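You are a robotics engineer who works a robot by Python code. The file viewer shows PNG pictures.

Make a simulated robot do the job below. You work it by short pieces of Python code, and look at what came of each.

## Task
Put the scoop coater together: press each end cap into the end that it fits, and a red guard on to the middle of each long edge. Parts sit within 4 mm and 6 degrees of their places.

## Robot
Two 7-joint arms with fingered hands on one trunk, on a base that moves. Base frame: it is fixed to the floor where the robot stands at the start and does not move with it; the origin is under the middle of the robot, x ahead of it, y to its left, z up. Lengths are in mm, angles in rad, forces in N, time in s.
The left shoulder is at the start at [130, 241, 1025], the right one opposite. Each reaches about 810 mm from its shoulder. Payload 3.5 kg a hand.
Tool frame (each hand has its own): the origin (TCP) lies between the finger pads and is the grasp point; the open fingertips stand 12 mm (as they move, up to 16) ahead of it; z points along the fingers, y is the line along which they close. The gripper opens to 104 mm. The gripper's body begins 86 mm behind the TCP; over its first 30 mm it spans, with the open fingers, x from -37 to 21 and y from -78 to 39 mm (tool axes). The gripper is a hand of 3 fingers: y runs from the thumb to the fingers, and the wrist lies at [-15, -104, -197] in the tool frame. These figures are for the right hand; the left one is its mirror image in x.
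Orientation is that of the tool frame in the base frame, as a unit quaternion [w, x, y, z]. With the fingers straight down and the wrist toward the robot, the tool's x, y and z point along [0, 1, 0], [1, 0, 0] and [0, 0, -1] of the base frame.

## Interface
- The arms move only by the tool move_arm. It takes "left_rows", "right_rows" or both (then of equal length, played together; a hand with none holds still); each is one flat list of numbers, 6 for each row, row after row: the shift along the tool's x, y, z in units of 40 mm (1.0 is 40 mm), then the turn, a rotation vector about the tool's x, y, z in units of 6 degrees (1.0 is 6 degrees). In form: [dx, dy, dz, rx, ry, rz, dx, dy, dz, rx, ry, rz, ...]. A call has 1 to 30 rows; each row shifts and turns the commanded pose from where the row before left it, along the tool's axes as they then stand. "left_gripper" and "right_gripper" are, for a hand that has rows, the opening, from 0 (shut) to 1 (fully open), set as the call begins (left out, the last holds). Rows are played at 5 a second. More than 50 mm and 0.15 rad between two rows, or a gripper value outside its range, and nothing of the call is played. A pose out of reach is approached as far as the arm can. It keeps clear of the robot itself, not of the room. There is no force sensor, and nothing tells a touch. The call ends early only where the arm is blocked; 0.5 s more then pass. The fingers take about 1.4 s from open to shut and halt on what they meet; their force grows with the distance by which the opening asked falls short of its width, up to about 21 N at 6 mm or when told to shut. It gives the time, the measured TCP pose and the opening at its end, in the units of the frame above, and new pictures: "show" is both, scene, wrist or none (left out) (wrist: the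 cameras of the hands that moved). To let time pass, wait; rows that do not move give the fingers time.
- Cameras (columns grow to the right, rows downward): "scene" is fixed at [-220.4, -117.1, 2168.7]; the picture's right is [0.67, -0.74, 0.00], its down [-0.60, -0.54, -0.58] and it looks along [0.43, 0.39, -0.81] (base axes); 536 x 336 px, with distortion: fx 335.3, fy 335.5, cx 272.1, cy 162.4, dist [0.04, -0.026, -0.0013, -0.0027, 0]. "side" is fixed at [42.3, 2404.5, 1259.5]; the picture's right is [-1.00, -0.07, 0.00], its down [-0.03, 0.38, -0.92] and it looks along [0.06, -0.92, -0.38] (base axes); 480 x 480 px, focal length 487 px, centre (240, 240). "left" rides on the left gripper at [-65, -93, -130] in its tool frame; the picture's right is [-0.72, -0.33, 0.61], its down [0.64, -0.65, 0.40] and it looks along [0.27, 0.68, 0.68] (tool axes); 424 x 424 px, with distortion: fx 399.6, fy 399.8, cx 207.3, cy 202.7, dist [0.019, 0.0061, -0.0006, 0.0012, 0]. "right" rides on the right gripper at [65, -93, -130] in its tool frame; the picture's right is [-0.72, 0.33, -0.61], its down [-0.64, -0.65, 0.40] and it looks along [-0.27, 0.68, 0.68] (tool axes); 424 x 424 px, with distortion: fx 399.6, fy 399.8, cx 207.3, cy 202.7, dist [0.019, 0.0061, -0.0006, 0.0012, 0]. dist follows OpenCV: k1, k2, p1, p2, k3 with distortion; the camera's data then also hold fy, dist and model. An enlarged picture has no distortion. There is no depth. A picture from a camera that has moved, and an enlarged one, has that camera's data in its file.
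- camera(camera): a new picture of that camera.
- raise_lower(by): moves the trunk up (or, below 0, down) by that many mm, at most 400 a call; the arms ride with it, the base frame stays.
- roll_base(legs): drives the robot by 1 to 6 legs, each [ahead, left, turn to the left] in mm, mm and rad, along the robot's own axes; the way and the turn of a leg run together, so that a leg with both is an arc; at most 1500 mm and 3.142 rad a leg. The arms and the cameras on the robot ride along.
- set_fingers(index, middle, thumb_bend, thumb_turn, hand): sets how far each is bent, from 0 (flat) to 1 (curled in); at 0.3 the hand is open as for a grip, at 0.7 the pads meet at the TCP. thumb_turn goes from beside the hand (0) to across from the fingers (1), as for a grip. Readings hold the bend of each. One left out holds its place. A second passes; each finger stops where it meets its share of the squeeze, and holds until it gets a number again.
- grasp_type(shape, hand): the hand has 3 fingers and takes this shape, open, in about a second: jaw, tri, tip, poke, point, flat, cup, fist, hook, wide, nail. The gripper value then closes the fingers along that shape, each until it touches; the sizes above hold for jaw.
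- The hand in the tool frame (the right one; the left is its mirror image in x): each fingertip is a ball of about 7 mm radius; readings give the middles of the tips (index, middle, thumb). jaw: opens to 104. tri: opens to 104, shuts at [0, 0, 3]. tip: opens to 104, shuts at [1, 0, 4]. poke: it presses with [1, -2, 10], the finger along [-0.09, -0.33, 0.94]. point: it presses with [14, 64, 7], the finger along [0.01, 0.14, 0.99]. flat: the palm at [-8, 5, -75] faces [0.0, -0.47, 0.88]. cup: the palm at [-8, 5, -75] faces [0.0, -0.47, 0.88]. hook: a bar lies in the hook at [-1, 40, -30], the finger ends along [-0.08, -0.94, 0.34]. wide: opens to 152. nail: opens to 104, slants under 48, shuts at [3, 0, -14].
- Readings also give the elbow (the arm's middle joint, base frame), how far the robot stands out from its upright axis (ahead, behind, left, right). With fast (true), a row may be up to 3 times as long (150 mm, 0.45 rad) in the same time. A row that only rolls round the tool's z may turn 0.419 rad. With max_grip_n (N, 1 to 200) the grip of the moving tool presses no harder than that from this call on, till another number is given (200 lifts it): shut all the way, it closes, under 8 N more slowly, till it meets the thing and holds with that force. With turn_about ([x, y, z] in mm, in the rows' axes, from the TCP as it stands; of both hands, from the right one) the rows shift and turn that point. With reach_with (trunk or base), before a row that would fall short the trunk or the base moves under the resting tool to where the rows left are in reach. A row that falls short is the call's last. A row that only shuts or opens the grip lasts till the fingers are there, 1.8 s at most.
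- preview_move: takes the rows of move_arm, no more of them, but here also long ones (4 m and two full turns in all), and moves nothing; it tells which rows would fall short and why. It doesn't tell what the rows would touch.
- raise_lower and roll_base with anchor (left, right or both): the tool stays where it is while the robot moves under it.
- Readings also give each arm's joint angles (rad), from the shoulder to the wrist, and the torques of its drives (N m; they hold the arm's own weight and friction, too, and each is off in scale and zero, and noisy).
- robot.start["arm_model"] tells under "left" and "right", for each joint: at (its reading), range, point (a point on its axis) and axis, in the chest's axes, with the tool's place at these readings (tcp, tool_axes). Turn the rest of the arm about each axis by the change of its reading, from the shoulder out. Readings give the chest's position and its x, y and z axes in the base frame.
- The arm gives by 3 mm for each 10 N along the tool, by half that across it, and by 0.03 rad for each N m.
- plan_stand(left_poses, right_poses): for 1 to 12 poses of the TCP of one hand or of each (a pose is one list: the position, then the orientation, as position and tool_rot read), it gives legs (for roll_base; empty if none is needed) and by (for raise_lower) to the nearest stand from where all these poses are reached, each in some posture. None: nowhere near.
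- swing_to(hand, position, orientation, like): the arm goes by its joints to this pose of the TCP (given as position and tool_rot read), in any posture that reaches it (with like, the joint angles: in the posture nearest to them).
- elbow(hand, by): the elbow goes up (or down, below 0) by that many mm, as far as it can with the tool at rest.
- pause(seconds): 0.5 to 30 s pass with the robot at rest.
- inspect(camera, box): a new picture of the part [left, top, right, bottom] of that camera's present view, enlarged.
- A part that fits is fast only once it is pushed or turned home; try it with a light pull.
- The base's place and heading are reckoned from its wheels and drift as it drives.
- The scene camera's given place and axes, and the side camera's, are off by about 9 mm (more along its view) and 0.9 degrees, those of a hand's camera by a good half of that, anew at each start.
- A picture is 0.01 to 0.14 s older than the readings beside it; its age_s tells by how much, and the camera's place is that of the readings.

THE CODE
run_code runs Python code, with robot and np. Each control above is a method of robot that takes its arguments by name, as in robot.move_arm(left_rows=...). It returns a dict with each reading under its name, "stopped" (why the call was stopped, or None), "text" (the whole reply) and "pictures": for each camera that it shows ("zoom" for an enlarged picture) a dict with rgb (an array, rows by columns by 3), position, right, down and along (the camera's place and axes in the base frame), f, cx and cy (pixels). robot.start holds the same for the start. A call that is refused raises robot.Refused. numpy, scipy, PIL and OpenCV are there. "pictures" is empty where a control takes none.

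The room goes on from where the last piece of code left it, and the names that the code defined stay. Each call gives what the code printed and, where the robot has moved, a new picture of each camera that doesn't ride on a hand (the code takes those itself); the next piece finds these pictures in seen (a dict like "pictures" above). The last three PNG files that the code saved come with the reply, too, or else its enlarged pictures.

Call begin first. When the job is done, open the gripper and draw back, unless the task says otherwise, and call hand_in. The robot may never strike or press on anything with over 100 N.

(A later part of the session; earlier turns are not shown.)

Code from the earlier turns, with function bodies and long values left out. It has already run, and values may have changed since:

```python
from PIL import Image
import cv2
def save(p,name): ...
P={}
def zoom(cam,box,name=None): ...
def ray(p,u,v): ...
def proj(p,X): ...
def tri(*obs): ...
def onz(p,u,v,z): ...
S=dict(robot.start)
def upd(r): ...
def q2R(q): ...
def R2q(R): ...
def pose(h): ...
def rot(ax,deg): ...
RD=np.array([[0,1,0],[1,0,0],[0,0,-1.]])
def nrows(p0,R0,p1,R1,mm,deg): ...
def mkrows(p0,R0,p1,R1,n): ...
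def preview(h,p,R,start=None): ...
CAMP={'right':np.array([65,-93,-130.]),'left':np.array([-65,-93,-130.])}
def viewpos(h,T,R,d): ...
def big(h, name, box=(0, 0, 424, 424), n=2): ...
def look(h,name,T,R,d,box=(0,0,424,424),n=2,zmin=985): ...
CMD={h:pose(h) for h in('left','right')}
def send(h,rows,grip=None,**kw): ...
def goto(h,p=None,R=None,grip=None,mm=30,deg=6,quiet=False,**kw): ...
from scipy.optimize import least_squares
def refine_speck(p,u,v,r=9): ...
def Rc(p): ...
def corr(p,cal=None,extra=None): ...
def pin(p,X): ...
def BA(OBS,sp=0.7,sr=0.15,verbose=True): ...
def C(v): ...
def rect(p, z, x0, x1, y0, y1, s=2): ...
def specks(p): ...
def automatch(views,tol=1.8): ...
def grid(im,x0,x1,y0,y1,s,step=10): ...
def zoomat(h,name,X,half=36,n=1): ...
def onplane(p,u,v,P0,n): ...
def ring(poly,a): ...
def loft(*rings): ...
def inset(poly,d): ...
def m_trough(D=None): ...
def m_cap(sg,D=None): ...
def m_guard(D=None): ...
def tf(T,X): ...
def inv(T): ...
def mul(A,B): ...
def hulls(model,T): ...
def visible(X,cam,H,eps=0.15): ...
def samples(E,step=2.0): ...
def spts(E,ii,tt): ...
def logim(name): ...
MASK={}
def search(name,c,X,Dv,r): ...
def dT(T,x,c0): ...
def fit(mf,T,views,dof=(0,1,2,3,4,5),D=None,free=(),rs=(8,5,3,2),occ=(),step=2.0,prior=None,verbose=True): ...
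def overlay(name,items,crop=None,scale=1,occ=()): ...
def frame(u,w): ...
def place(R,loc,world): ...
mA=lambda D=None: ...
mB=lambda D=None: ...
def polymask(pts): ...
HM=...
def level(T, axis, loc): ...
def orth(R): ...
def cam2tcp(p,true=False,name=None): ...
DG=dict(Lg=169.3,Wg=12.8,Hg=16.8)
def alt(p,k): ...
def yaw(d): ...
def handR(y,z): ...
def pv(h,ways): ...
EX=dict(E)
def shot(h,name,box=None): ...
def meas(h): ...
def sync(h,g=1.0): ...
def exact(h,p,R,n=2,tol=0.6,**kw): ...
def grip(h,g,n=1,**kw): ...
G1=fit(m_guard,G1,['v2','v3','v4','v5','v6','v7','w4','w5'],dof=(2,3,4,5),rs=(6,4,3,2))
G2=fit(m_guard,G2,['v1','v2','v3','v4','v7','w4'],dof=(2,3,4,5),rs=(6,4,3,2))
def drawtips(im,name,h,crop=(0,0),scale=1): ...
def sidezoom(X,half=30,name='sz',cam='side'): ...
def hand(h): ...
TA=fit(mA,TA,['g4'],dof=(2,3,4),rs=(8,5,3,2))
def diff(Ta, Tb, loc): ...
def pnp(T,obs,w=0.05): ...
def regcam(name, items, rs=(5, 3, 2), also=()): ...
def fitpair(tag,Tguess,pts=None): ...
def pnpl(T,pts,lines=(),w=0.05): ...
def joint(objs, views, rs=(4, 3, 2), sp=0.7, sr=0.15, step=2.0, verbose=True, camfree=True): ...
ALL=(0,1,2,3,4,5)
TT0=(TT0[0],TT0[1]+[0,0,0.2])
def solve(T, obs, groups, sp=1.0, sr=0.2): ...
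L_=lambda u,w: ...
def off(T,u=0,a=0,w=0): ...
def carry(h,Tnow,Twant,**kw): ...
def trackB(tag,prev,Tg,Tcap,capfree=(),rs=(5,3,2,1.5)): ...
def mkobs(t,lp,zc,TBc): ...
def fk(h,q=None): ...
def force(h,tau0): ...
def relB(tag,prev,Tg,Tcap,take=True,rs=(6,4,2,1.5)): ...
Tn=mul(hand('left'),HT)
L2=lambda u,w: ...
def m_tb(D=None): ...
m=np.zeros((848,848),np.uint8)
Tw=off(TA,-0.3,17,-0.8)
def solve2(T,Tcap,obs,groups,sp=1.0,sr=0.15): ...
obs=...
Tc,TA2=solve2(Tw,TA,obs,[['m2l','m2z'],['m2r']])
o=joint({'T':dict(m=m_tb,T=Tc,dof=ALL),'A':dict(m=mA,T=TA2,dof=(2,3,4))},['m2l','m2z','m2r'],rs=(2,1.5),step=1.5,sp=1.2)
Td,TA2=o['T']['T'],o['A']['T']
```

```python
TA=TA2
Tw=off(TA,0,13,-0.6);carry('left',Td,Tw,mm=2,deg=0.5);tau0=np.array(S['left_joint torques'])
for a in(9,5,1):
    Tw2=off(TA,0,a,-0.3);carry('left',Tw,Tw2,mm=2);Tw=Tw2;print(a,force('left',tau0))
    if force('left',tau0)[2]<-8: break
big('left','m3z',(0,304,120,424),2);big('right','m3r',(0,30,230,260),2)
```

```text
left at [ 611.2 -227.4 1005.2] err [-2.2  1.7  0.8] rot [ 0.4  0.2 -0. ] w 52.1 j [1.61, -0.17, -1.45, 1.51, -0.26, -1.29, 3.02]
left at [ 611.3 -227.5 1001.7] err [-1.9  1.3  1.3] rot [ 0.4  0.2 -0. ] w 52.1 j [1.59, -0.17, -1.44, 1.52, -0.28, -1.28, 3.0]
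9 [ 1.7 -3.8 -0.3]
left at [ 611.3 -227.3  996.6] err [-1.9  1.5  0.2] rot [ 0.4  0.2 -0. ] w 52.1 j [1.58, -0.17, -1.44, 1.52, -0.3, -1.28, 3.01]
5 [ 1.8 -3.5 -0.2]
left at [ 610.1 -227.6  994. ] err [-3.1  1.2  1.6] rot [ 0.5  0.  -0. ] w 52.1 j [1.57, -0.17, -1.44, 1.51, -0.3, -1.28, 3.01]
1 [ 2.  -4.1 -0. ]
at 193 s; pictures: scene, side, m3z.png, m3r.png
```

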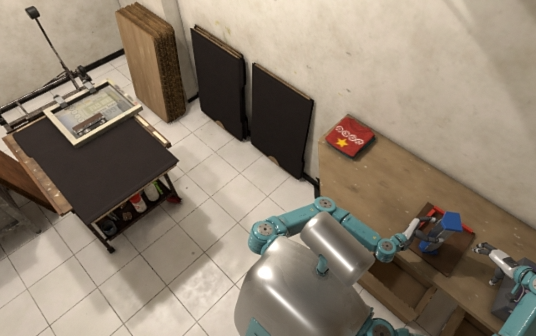

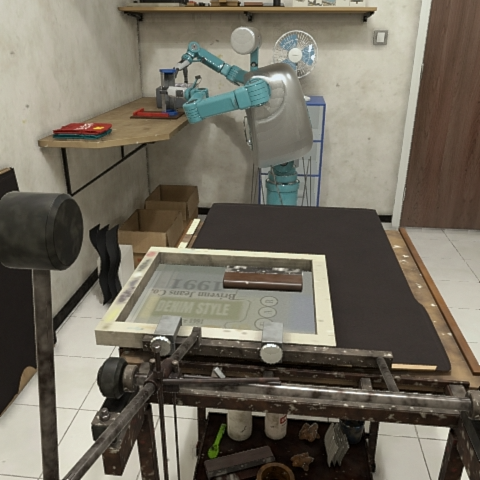

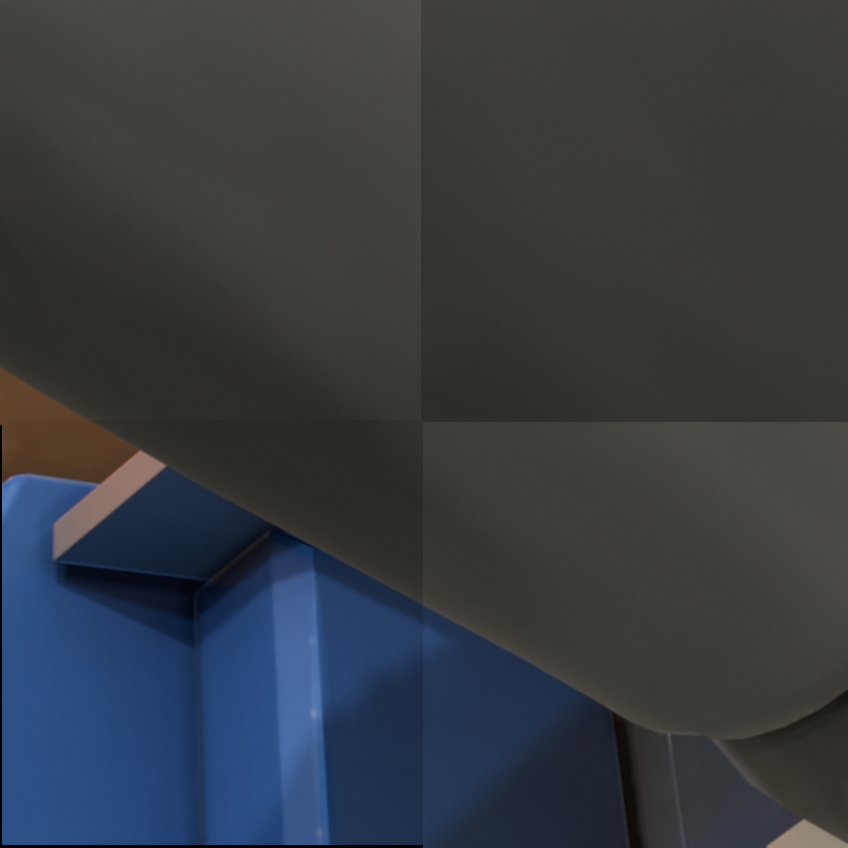

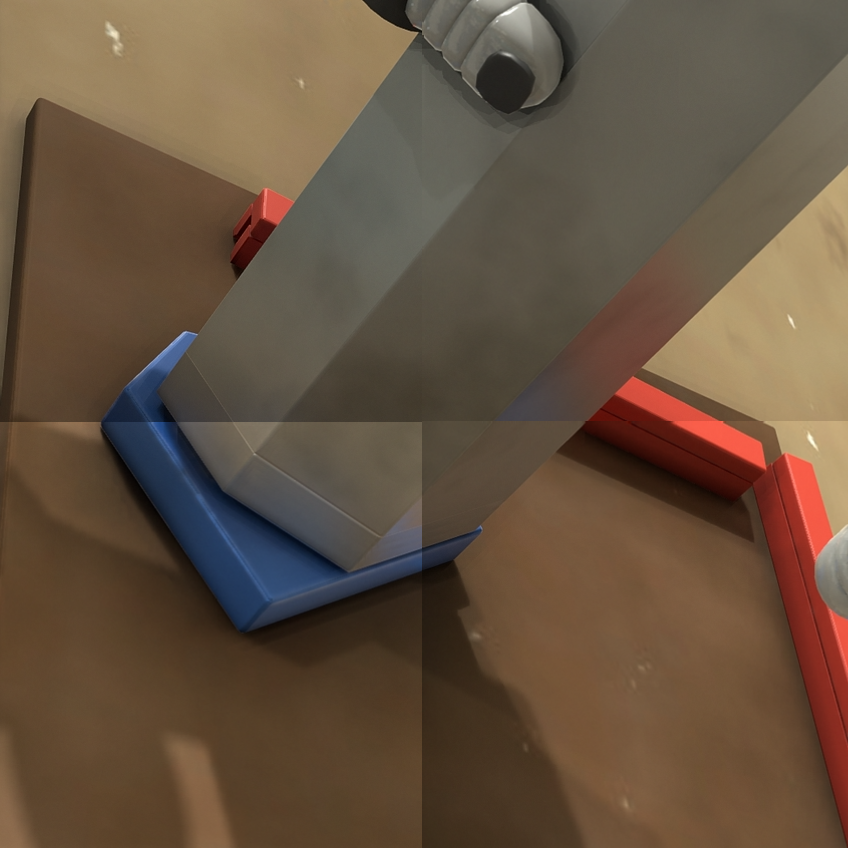

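```python
for a in(-2,-5,-8,-11):
    Tw2=off(TA,0,a,-0.3);carry('left',Tw,Tw2,mm=1.5);Tw=Tw2;print(a,force('left',tau0),S['left_fingertips'])
    if force('left',tau0)[2]<-22: break
big('left','m4z',(0,304,120,424),2)
for a in(-2,4,12):
    Tw2=off(TA,0,a,-0.3);carry('left',Tw,Tw2,mm=2.5);Tw=Tw2;print(a,force('left',tau0))
upd(robot.pause(seconds=1))
big('left','m5z',(0,304,120,424),2);big('right','m5r',(0,30,230,260),2)
```

```text
left at [ 611.  -227.5  992. ] err [-2.2  1.3  2.6] rot [0.2 0.  0. ] w 52.1 j [1.56, -0.17, -1.45, 1.51, -0.32, -1.27, 3.02]
-2 [ 0.6 -2.3 -5.3] [[-5.7, 31.7, 3.8], [12.1, 31.8, 4.1], [-1.1, -36.8, 2.9]]
left at [ 609.  -228.1  991.2] err [-4.2  0.7  4.8] rot [-0.2 -0.1 -0.1] w 52.1 j [1.56, -0.17, -1.45, 1.51, -0.32, -1.27, 3.02]
-5 [ 1.5 -2.1 -9.1] [[-5.7, 31.7, 3.8], [12.1, 31.8, 4.1], [-1.1, -36.8, 2.9]]
left at [ 608.6 -228.4  990.7] err [-4.6  0.4  7.3] rot [-0.2 -0.3 -0.3] w 52.1 j [1.54, -0.18, -1.44, 1.5, -0.34, -1.26, 3.01]
-8 [  1.   -2.1 -12.1] [[-5.7, 31.7, 3.8], [12.1, 31.8, 4.1], [-1.1, -36.8, 2.9]]
left at [ 609.2 -227.6  989.9] err [-4.   1.2  9.5] rot [-0.3 -0.6 -0.1] w 52.1 j [1.53, -0.18, -1.44, 1.5, -0.35, -1.26, 3.01]
-11 [ -0.7  -1.5 -16.8] [[-6.6, 32.2, 3.5], [12.1, 31.8, 4.1], [-2.1, -36.7, 3.1]]
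left at [ 609.1 -227.   991.8] err [-4.1  1.8  2.4] rot [-0.2  0.2 -0.1] w 50.8 j [1.54, -0.18, -1.42, 1.51, -0.33, -1.26, 3.0]
-2 [ 0.6 -0.8 -5.1]
left at [ 610.4 -227.6  995.5] err [-2.8  1.2  0.1] rot [0.  0.5 0. ] w 50.5 j [1.54, -0.18, -1.41, 1.51, -0.32, -1.27, 2.98]
4 [ 1.  -3.1  0.2]
left at [ 611.  -226.9 1002.7] err [-2.2  1.9 -0.7] rot [0.2 0.4 0. ] w 50.5 j [1.55, -0.18, -1.4, 1.52, -0.31, -1.27, 2.97]
12 [ 0.7 -3.   1.5]
at 208 s; pictures: scene, side, m4z.png, m5z.png, m5r.png
```

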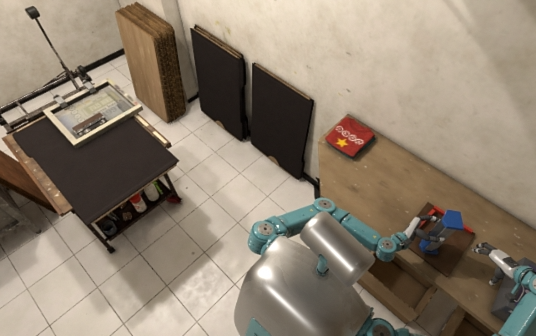

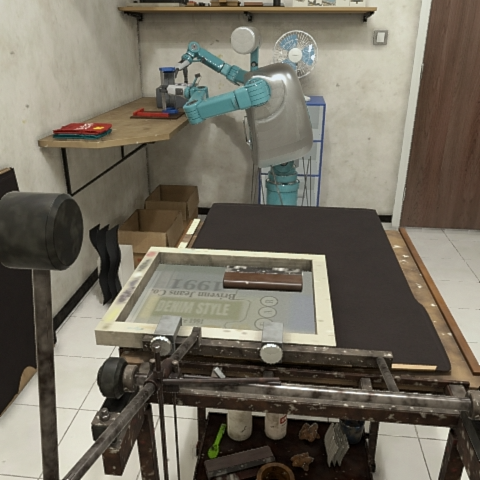

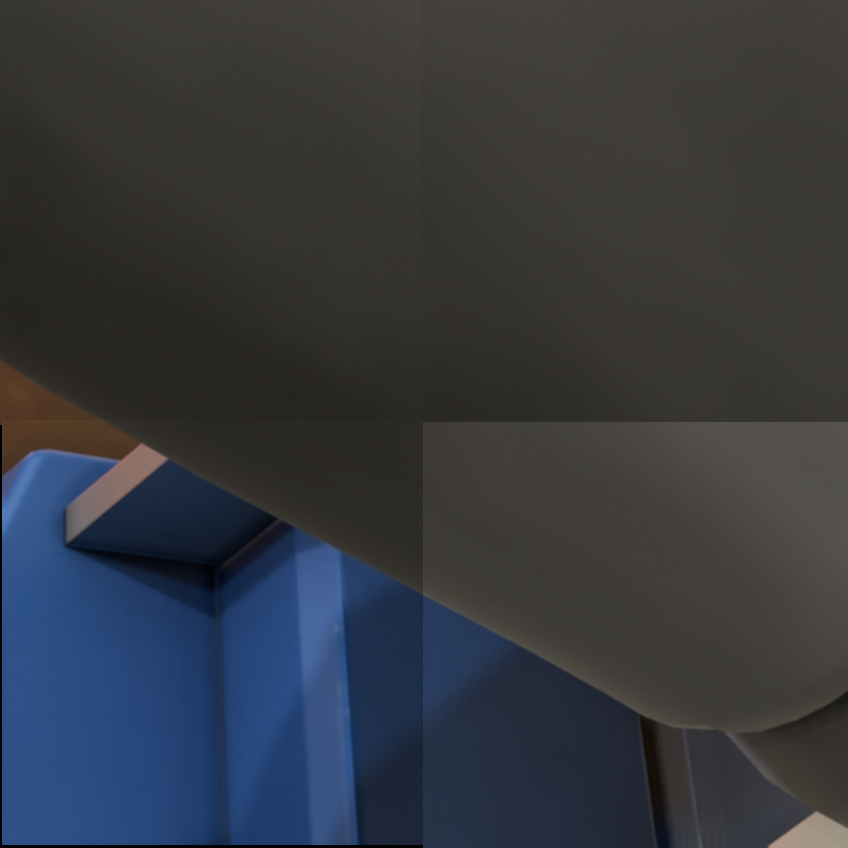

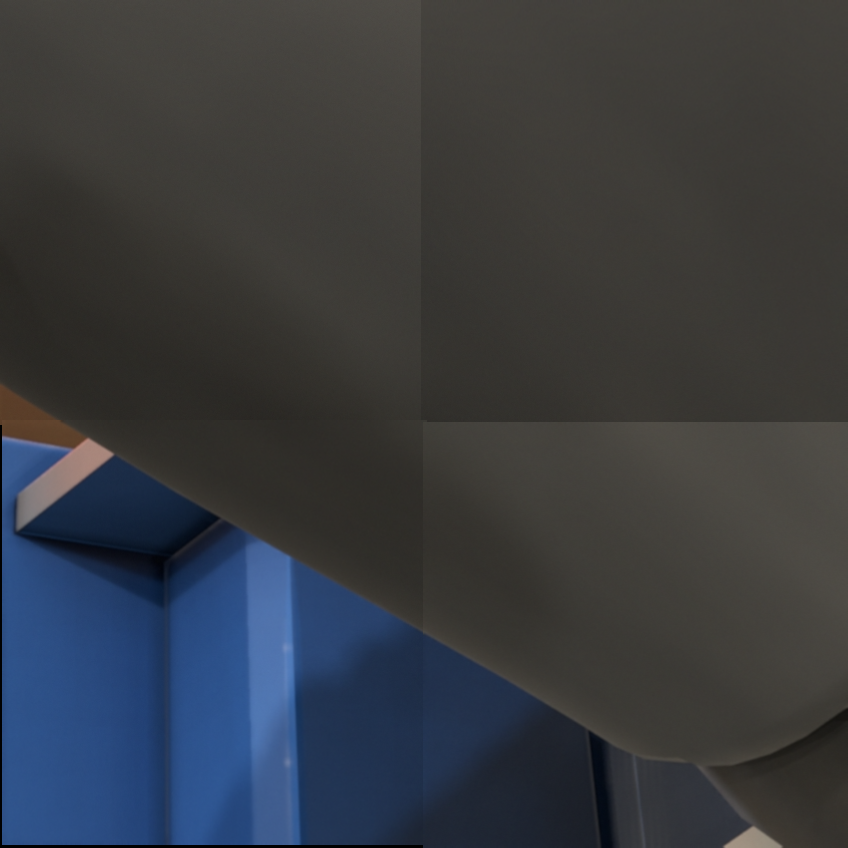

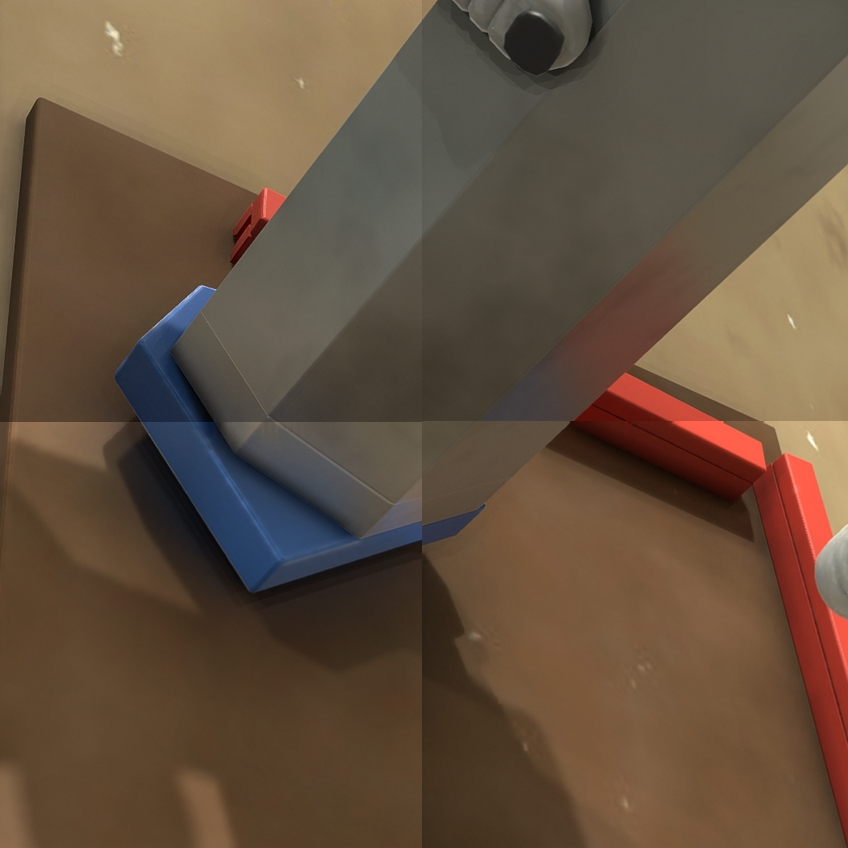

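```python
Tw2=off(TA,0,-0.5,-0.3);carry('left',Tw,Tw2,mm=3);Tw=Tw2;print(force('left',tau0))
grip('left',0.78)
p0,R0=CMD['left'];goto('left',p0+[0,0,-17],R0,mm=6)
big('left','n1l');big('right','n1r',(0,30,230,260),2);EX['n1r']=EX['m2r'].copy();MASK['n1l']=HM['lt']|HM['left']
def m_all(D=None):
    a=m_trough();b=mB();c=mA();return a[0]+b[0]+c[0],a[1]+b[1]+c[1]
Tj=fit(m_all,off(TA,1,0,2),['n1r'],dof=(2,3,4),rs=(10,6,3,2));print(diff(TA,Tj,[30,-100,17]));print('tcp in trough',tf(inv(Tj),meas('left')[0]))
for i,v in enumerate(['n1l','n1r']): Image.fromarray(overlay(v,[(m_all(),Tj)])).save('o%d.png'%i)
```

```text
left at [ 610.1 -227.5  993.5] err [-3.1  1.3  2.6] rot [-0.   0.3  0. ] w 51.5 j [1.52, -0.18, -1.41, 1.5, -0.34, -1.26, 2.98]
[-0.4 -3.4 -2.8]
left w 83.4 [[-6.2, 48.1, 3.9], [11.0, 47.5, 3.4], [0.1, -48.8, 2.4]] [0.39, 0.38, 0.37, 0.98]
left at [ 609.8 -228.2  973.8] err [-3.4  0.6 -0.1] rot [ 0.   0.3 -0.1] w 83.6 j [1.49, -0.17, -1.43, 1.5, -0.38, -1.25, 3.0]
 fit [('n1r', 339, 0.06)]
d(u,a,w)=[-0.5, -0.0, 0.5] rot=[0.0, 0.6, 0.0]
tcp in trough [28.8  0.  34.8]
at 218 s; pictures: scene, side, n1r.png, o0.png, o1.png
```

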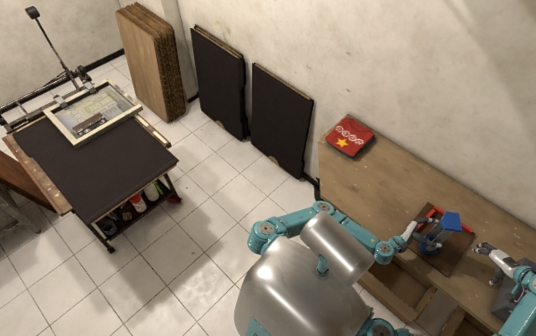

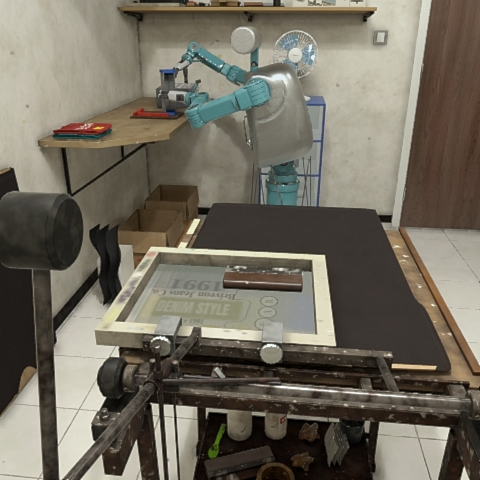

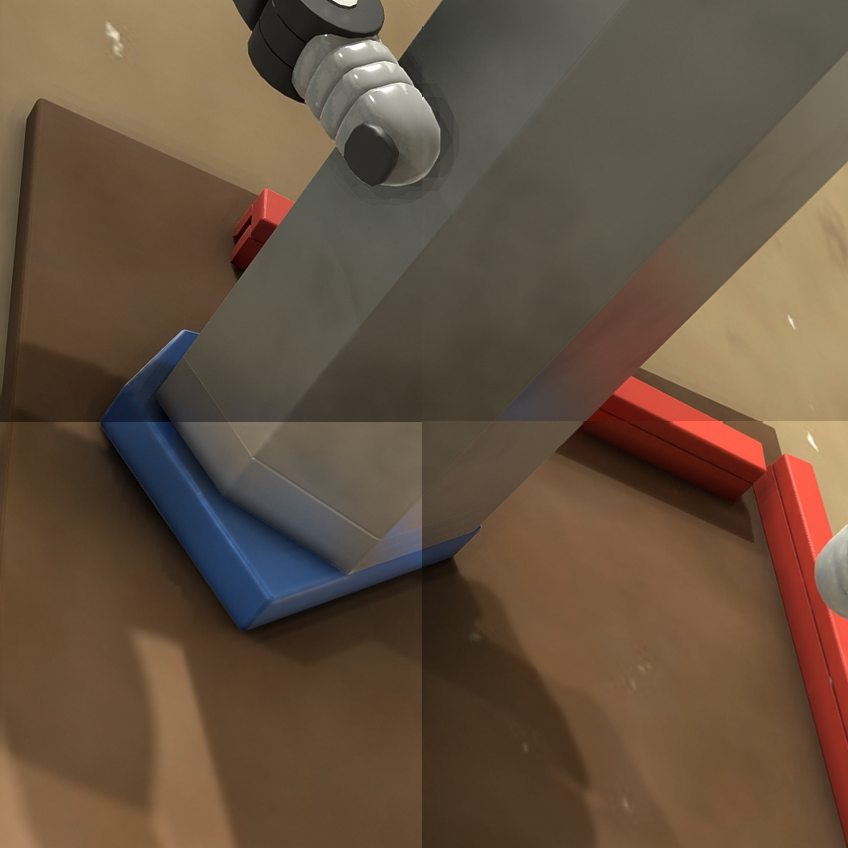

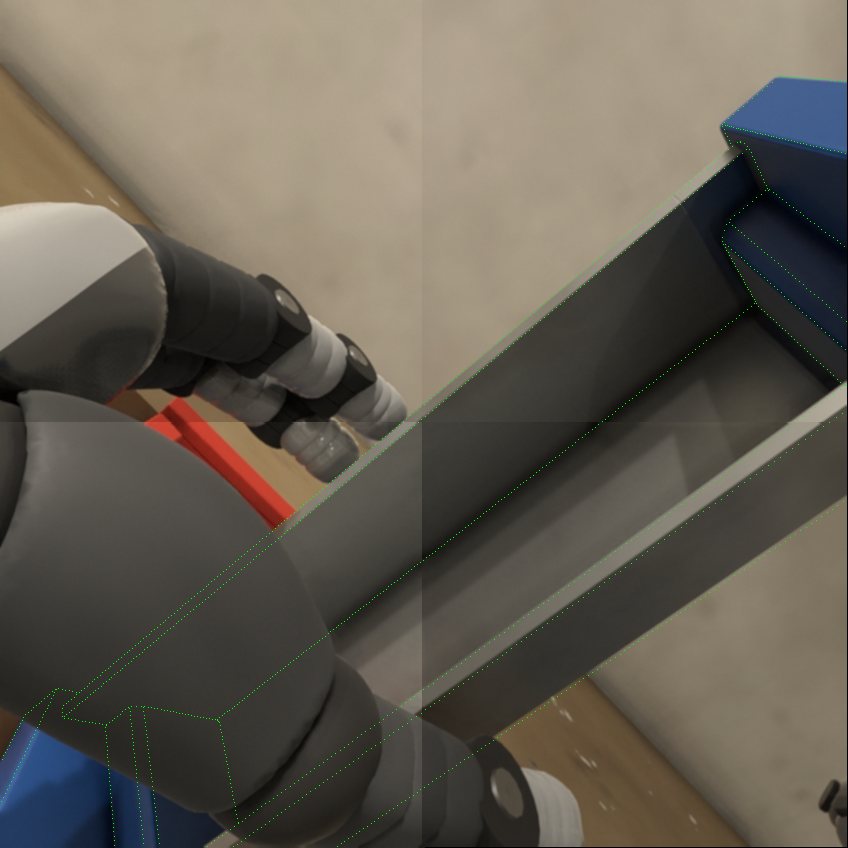

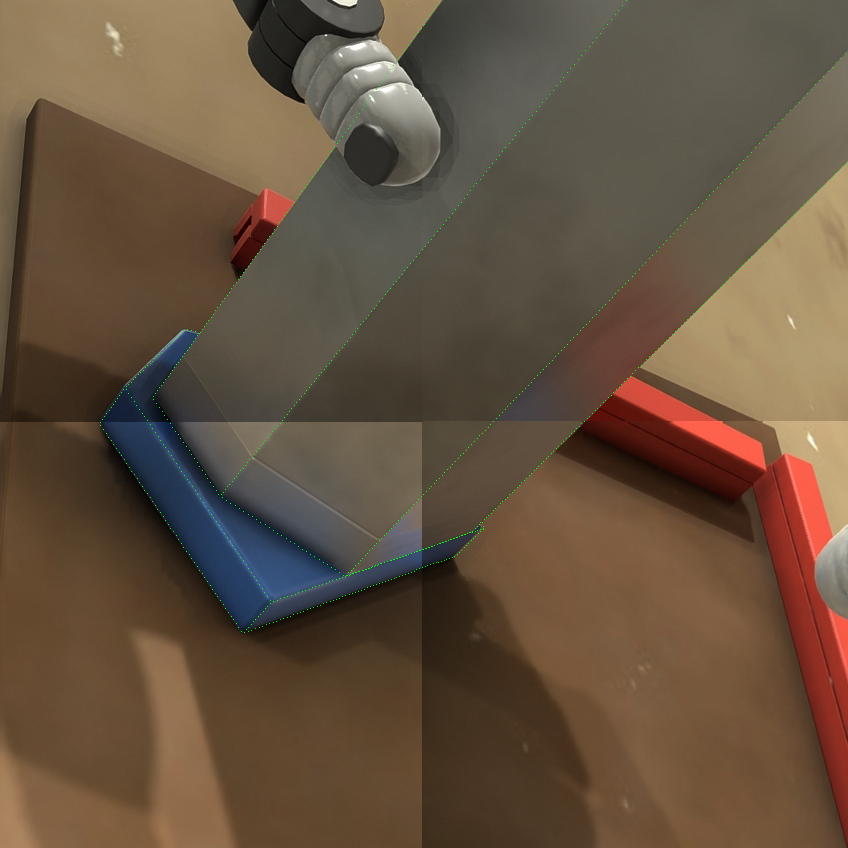

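```python
p0,R0=CMD['left'];goto('left',p0+Tj[0][:,0]*0.8,R0,mm=3)
grip('left',0.0)
HT=mul(inv(hand('left')),Tj)
goto('right',[560,-430,1060],yaw(45))
p0,R0=CMD['left'];goto('left',p0+[0,0,95],R0,mm=12)
TTw=(TT0[0],TT0[1]+[0,8,0]);Rg,pg=mul(TTw,inv(HT));print(pg);print(pv('left',[(pg+[0,0,180],Rg),(pg,Rg)]))
goto('left',pg+[0,0,180],Rg,mm=20,deg=4)
goto('left',pg+[0,0,25],Rg,mm=15)
big('left','p1');MASK['p1']=HM['lt'];Tn=mul(hand('left'),HT)
Image.fromarray(overlay('p1',[(m_all(),Tn)])).save('p1.png')
sidezoom(pg+[0,0,40],35)
```

```text
left at [ 610.  -228.1  973.9] err [-2.5  1.1 -0. ] rot [-0.   0.3  0. ] w 83.6 j [1.49, -0.17, -1.43, 1.5, -0.38, -1.25, 3.0]
left w 60.0 [[-5.5, 35.7, 4.3], [11.3, 35.0, 3.8], [-0.1, -39.2, 4.6]] [0.49, 0.48, 0.45, 0.99]
right at [ 561.8 -429.4 1062.3] err [1.8 0.6 2.3] rot [-0.  -0.1 -0. ] w 96.3 j [2.14, 1.09, -1.08, 1.18, 1.81, -1.76, -0.55]
left at [ 611.4 -228.7 1069. ] err [-1.1  0.5  0.1] rot [0.  0.5 0. ] w 52.1 j [1.76, -0.18, -1.38, 1.52, -0.11, -1.32, 2.96]
[635.4  13.2 885.3]
every row is in reach
left fingertips at the last pose, as now bent (base frame): [[665.0, 8.0, 882.0], [667.0, 25.0, 881.0], [596.0, 16.0, 884.0]]
left at [ 632.    13.1 1068. ] err [-3.4 -0.1  2.7] rot [ 0.2  0.4 -0.1] w 51.8 j [2.33, 0.16, -1.42, 1.21, 1.38, -1.58, 1.02]
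left at [633.2  12.  911.6] err [-2.2 -1.2  1.3] rot [ 0.1  0.3 -0.3] w 51.5 j [2.1, 0.27, -1.57, 1.53, 1.18, -1.4, 1.28]
at 238 s; pictures: scene, side, p1.png, sz.png
```

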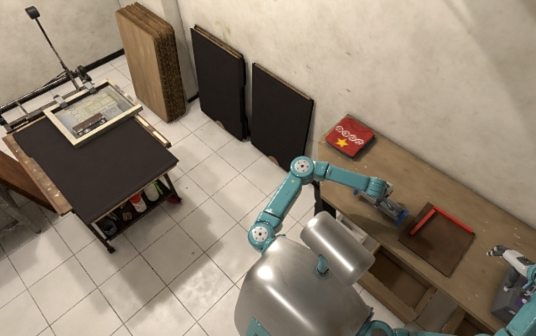

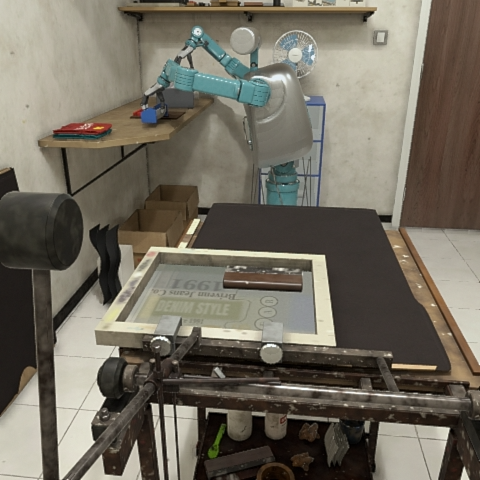

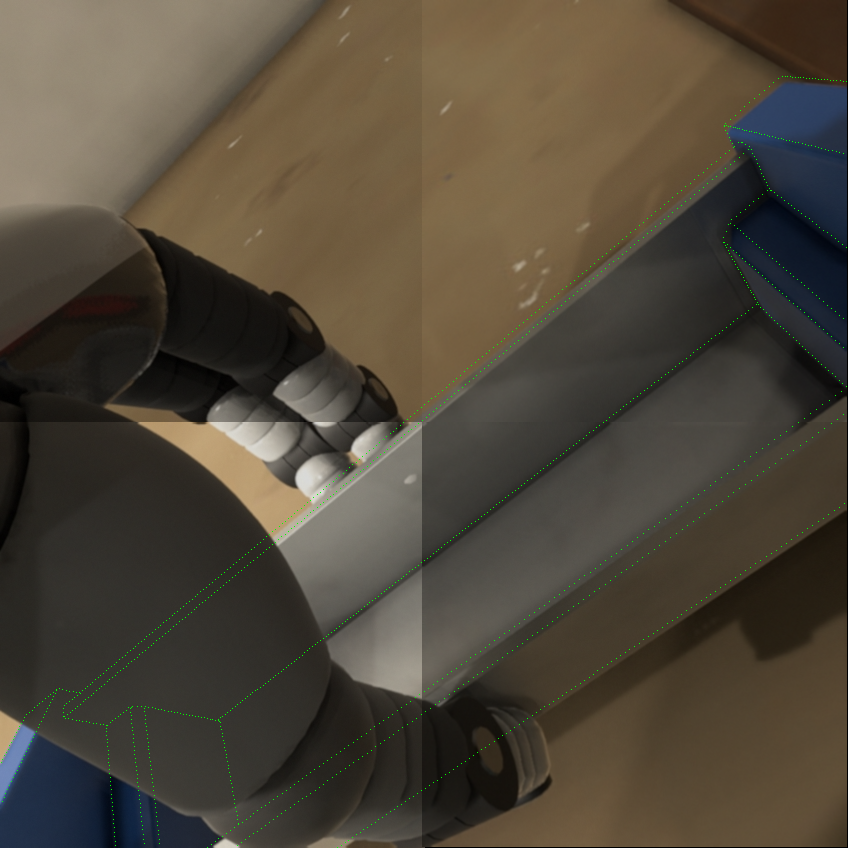

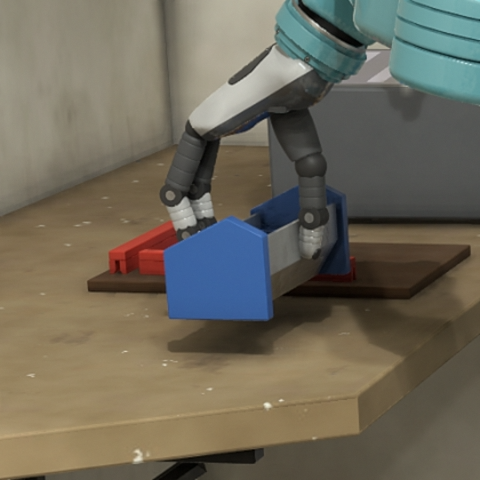

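```python
goto('left',pg+[0,0,5],Rg,mm=8);tau0=np.array(S['left_joint torques'])
goto('left',pg+[0,0,-2.5],Rg,mm=2.5);print(force('left',tau0))
TT=level(mul(hand('left'),HT),2,[30,0,0]);TT[1][2]=850.5
grip('left',0.85)
goto('left',pg+[0,0,100],Rg,mm=15,)
goto('left',None,None,grip=1.0)
look('left','p2',[635,30,875],rot('z',-50)@rot('y',0)@RD,370);MASK['p2']=HM['left']
TT=fit(m_all,TT,['p2'],dof=(2,3,4),rs=(10,6,3,2));print(diff(TT0,TT,[30,0,0]))
Image.fromarray(overlay('p2',[(m_all(),TT)])).save('p2.png')
def ggrasp(G,sg=1): return tf(G,[0,0,13.3]),handR(sg*G[0][:,0],[0,0,-1])
for G in(G1,G2):
    p,R=ggrasp(G);print(p,pv('right',[(p+[0,0,70],R),(p,R),(p+[0,0,100],R),(tf(TT,[1.5,0,120]),handR(-TT[0][:,0],[0,0,-1])),(tf(TT,[1.5,0,44]),handR(-TT[0][:,0],[0,0,-1]))])[:300])
```

```text
left at [633.7  13.  891.6] err [-1.7 -0.2  1.3] rot [ 0.1  0.3 -0.3] w 51.5 j [2.06, 0.28, -1.6, 1.55, 1.15, -1.37, 1.31]
left at [634.1  13.7 886. ] err [-1.3  0.5  3.2] rot [ 0.1  0.  -0.5] w 51.4 j [2.05, 0.28, -1.61, 1.55, 1.14, -1.36, 1.31]
[ 1.   0.2 -3.5]
left w 89.8 [[-5.9, 50.5, 4.2], [11.2, 51.1, 4.4], [0.0, -53.1, 2.8]] [0.36, 0.36, 0.35, 0.98]
left at [633.2  14.6 985.5] err [-2.2  1.4  0.2] rot [ 0.1  0.4 -0.3] w 89.1 j [2.22, 0.24, -1.5, 1.42, 1.3, -1.48, 1.17]
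left at [633.3  14.7 985.4] err [-2.1  1.5  0.1] rot [ 0.1  0.4 -0.3] w 103.9 j [2.22, 0.24, -1.5, 1.42, 1.3, -1.48, 1.17]
left at [ 584.9  188.9 1023.1] err [0.6 2.9 1. ] rot [-0.1 -0.1 -0.5] w 104.0 j [2.1, 0.83, -1.24, 1.6, 1.78, -1.4, -0.03]
p2 [ -65.6  -92.9 -130. ]
 fit [('p2', 569, 0.16)]
d(u,a,w)=[0.6, -9.2, -0.0] rot=[-0.0, -0.0, -0.2]
[ 687.3 -167.5  873.3] every row is in reach
right fingertips at the last pose, as now bent (base frame): [[721.0, 17.0, 892.0], [720.0, 0.0, 891.0], [604.0, 15.0, 892.0]]
[ 787.2 -255.8  872.7] every row is in reach
right fingertips at the last pose, as now bent (base frame): [[721.0, 17.0, 891.0], [720.0, 0.0, 890.0], [604.0, 15.0, 892.0]]
at 253 s; pictures: scene, side, p2.png
```

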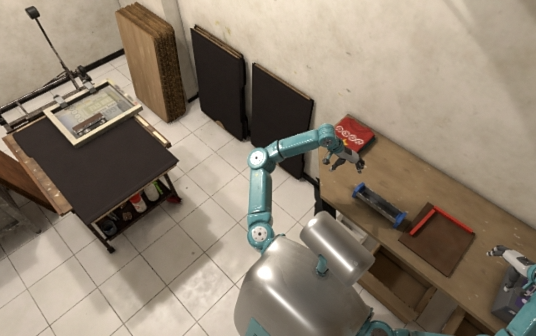

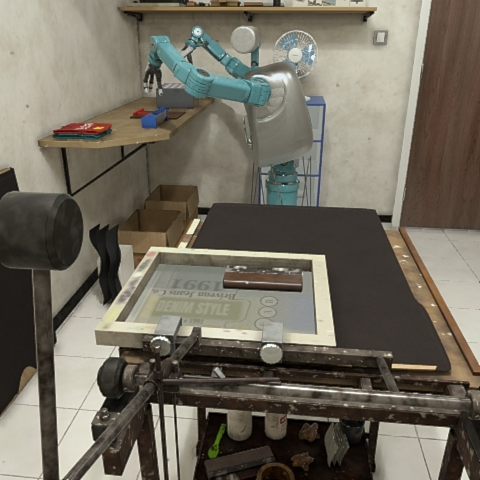

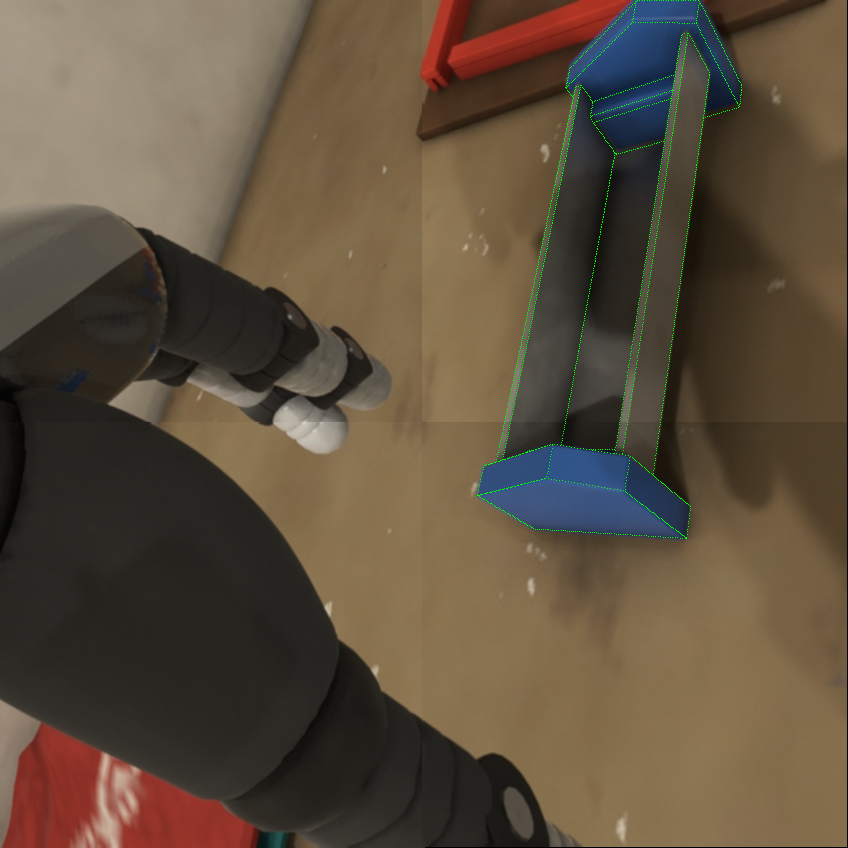

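```python
p,R=ggrasp(G1)
goto('right',p+[0,0,110],R,grip=0.35)
exact('right',p+[0,0,30],R,mm=15)
big('right','q1')
HM['rg']=polymask([(370,470),(400,400),(470,330),(530,290),(670,205),(720,185),(848,195),(848,620),(640,755),(550,785),(440,770),(330,720),(310,650),(340,590),(400,580),(440,560)])
MASK['q1']=HM['rg']
G1n=fit(m_guard,G1,['q1'],dof=(2,3,4),rs=(6,4,2));print(diff(G1,G1n,[0,0,8]))
Image.fromarray(drawtips(overlay('q1',[(m_guard(),G1),(m_guard(),G2)]),'q1','right')).save('q1.png')
```

```text
right at [ 688.6 -169.4  981.5] err [ 1.3 -1.9 -1.8] rot [-0.1 -0.1  0.1] w 37.5 j [2.1, 0.16, -1.13, 0.24, 1.79, -1.72, -1.24]
right exact err [ 0.7  0.1 -0.4] [-0.13, -0.05, 0.16] w 37.5 j [1.89, 0.36, -1.18, 0.68, 1.85, -1.54, -1.11]
 fit [('q1', 82, 0.1)]
d(u,a,w)=[0.7, 0.5, -0.0] rot=[0.0, 0.0, -0.2]
at 260 s; pictures: scene, side, q1.png
```

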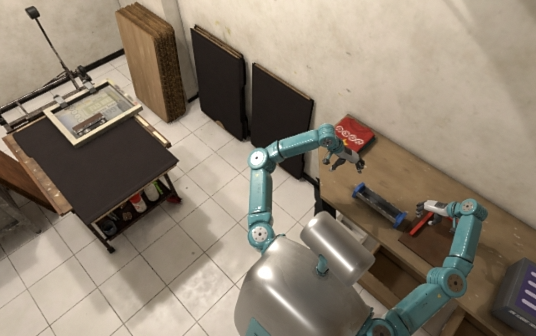

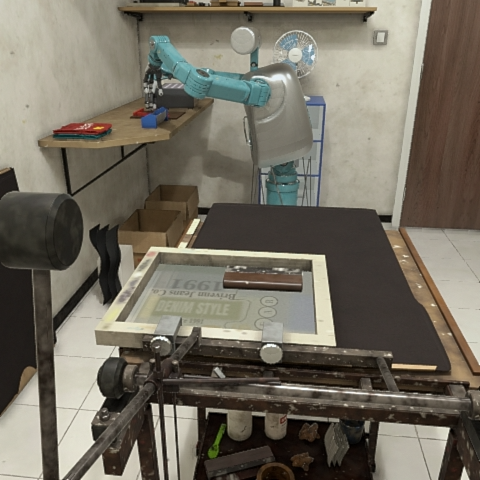

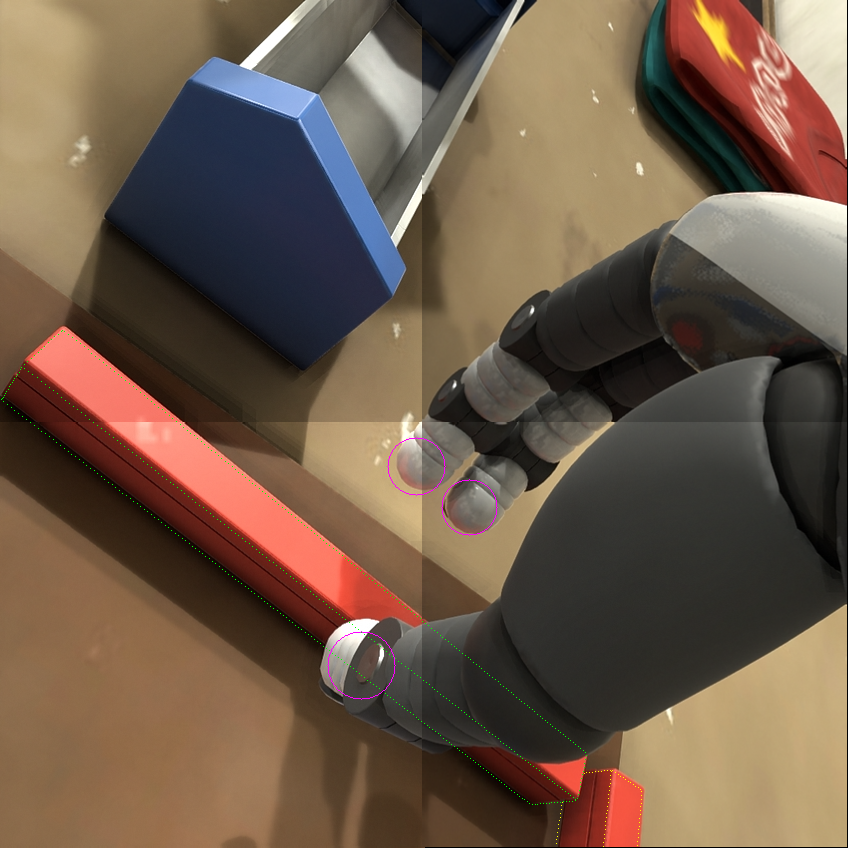

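```python
G1=G1n;p,R=ggrasp(G1);p=p+R[:,0]*1.0+[0,0,-0.5]
exact('right',p+[0,0,3],R,mm=10);goto('right',p,R,mm=4)
grip('right',0.0,max_grip_n=14)
HG=mul(inv(hand('right')),G1)
goto('right',p+[0,0,30],R,mm=8)
print(S['right_grip_width'],S['right_fingertips'])
big('right','q2');Gn=mul(hand('right'),HG)
Image.fromarray(drawtips(overlay('q2',[(m_guard(),Gn)]),'q2','right')).save('q2.png')
sidezoom(p+[0,0,50],35)
```

```text
right exact err [0.6 0.2 0.3] [-0.18, -0.12, -0.19] w 37.5 j [1.83, 0.39, -1.17, 0.75, 1.83, -1.49, -1.09]
right at [ 684.9 -166.4  871.7] err [-0.9  0.2 -1.1] rot [-0.2 -0.1 -0.2] w 37.5 j [1.83, 0.39, -1.17, 0.76, 1.83, -1.49, -1.09]
right w 10.0 [[5.8, 9.5, 3.8], [-11.0, 8.9, 2.4], [-0.1, -16.4, 2.9]] [0.69, 0.69, 0.64, 1.0]
right at [ 685.4 -167.6  903.6] err [-0.4 -1.   0.8] rot [-0.1  0.  -0.3] w 8.8 j [1.88, 0.38, -1.15, 0.73, 1.83, -1.54, -1.07]
8.8 [[5.2, 7.7, 3.5], [-10.6, 8.7, 3.3], [0.1, -14.3, 3.5]]
at 265 s; pictures: scene, side, q2.png, sz.png
```

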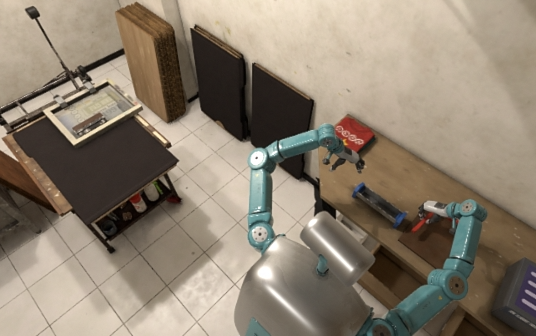

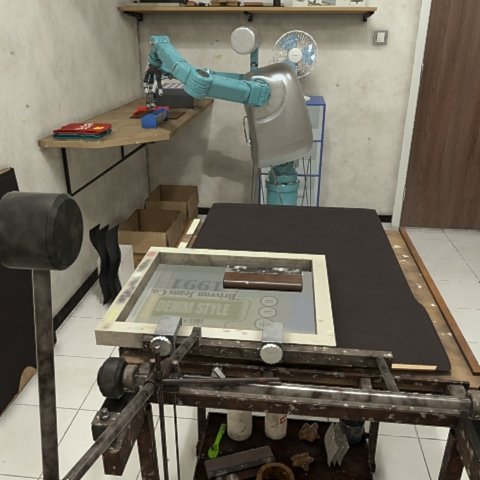

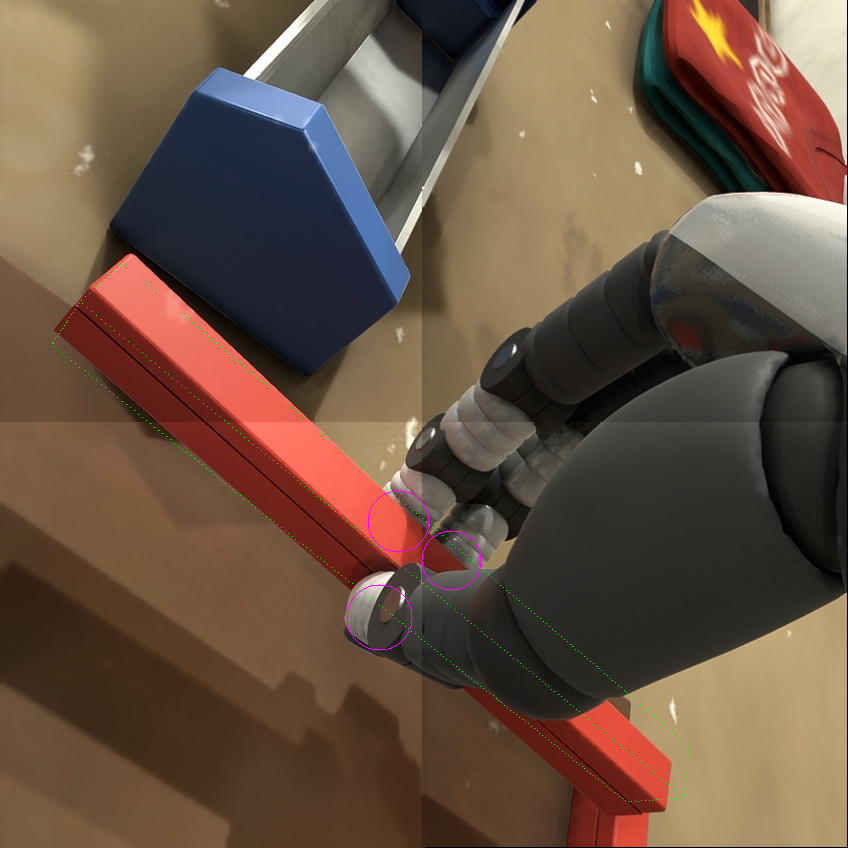

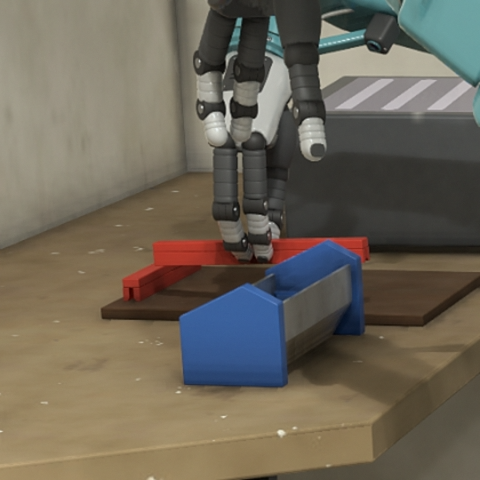

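```python
def m_guard(D=None):
    D=D or DG;w=D['Wg']/2;pl=[(-w,0),(w,0),(w,D['Hg']),(-w,D['Hg'])];a=[ring(pl,-D['Lg']/2),ring(pl,D['Lg']/2)]
    return loft(*a),[np.vstack(a)]
HM['rh']=polymask([(378,485),(405,440),(450,380),(490,335),(530,305),(670,215),(720,185),(848,195),(848,600),(620,705),(570,728),(500,712),(450,695),(380,660),(338,640),(340,595),(380,560),(420,555),(400,520)])
MASK['q2']=HM['rh']
def gcorn(G,name):
    c=C(name);w=DG['Wg']/2;l=DG['Lg']/2
    for a in(-l,l):
        for u in(-w,w):
            for z in(0,DG['Hg']): print((round(u,1),round(a,1),z),pin(c,tf(G,[u,a,z]))[0])
gcorn(Gn,'q2')
H_=DG['Hg'];w_=DG['Wg']/2;l_=DG['Lg']/2
G=pnpl(Gn,[('q2',[w_,l_,H_],(133,253)),('q2',[-w_,l_,H_],(93,286)),('q2',[-w_,l_,0],(55,329)),('q2',[w_,-l_,H_],(671,764)),('q2',[-w_,-l_,H_],(668,810)),('q2',[-w_,-l_,0],(609,815))],w=0.3)
G=fit(m_guard,G,['q2'],rs=(3,2));print(diff(Gn,G,[0,0,8]))
HG=mul(inv(hand('right')),G)
Image.fromarray(overlay('q2',[(m_guard(),G)])).save('q2.png')
def seat(TT,wall,flip=True,h=0,u=0,a=0):
    R=TT[0]@(rot('z',180) if flip else np.eye(3));return (R,tf(TT,[(1.5 if wall=='far' else 58.5)+u,a,(44 if wall=='far' else 52)-10.5+h]))
Rs,ps=mul(seat(TT,'far'),inv(HG));print(ps,Rs)
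for yw,ti,d in((-90,-15,330),(-80,-15,330),(-70,-15,330),(-80,-25,330),(-90,-30,330)):
    R=rot('z',yw)@rot('y',ti)@RD;q=viewpos('left',tf(TT,[1.5,-40,44]),R,d);print(yw,ti,q,q+R@CAMP['left'],pv('left',[(q,R)])[:120])
```

```text
(-6.4, -84.7, 0) [626.1 801.5]
(-6.4, -84.7, 16.8) [683.3 797.1]
(6.4, -84.7, 0) [633.9 752.3]
(6.4, -84.7, 16.8) [689.1 745.2]
(-6.4, 84.7, 0) [ 51.  344.4]
(-6.4, 84.7, 16.8) [ 79.6 301.6]
(6.4, 84.7, 0) [ 91.9 306.2]
(6.4, 84.7, 16.8) [122.  262.9]
 res [ 0.9 -1.5 -1.5  0.3  1.1  1.3  1.3 -3.7 -1.1  1.7 -0.7  1.7]
 fit [('q2', 113, 0.08)]
d(u,a,w)=[-0.5, 0.9, -1.5] rot=[1.7, 3.6, -2.1]
[662.8  14.4 897.5] [[ 0.   1.   0.1]
 [ 1.  -0.  -0. ]
 [-0.   0.1 -1. ]]
-90 -15 [725.4 205.  975.1] [ 660.4  328.5 1076.6] left hand would fall short: row 2 (row 2: the arm is stretched; short by 33.0 mm and 0.157 rad; no clear posture reaches
-80 -15 [698.1 213.5 975.1] [ 612.6  323.8 1076.6] every row is in reach
left fingertips at the last pose, as now bent (base frame): [[701.0, 157.0, 988.0], [718.0, 159.0,
-70 -15 [669.8 217.  975.1] [ 566.5  310.8 1076.6] every row is in reach
left fingertips at the last pose, as now bent (base frame): [[682.0, 162.0, 988.0], [699.0, 167.0,
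-80 -25 [696.1 225.  947.6] [ 607.9  350.8 1026.1] every row is in reach
left fingertips at the last pose, as now bent (base frame): [[698.0, 171.0, 970.0], [715.0, 173.0,
-90 -30 [725.4 220.7 933.1] [660.4 366.3 999.2] left hand would fall short: row 2 (row 2: the arm is stretched; short by 34.0 mm and 0.157 rad; no clear posture reaches
at 265 s; pictures: scene, side, q2.png
```

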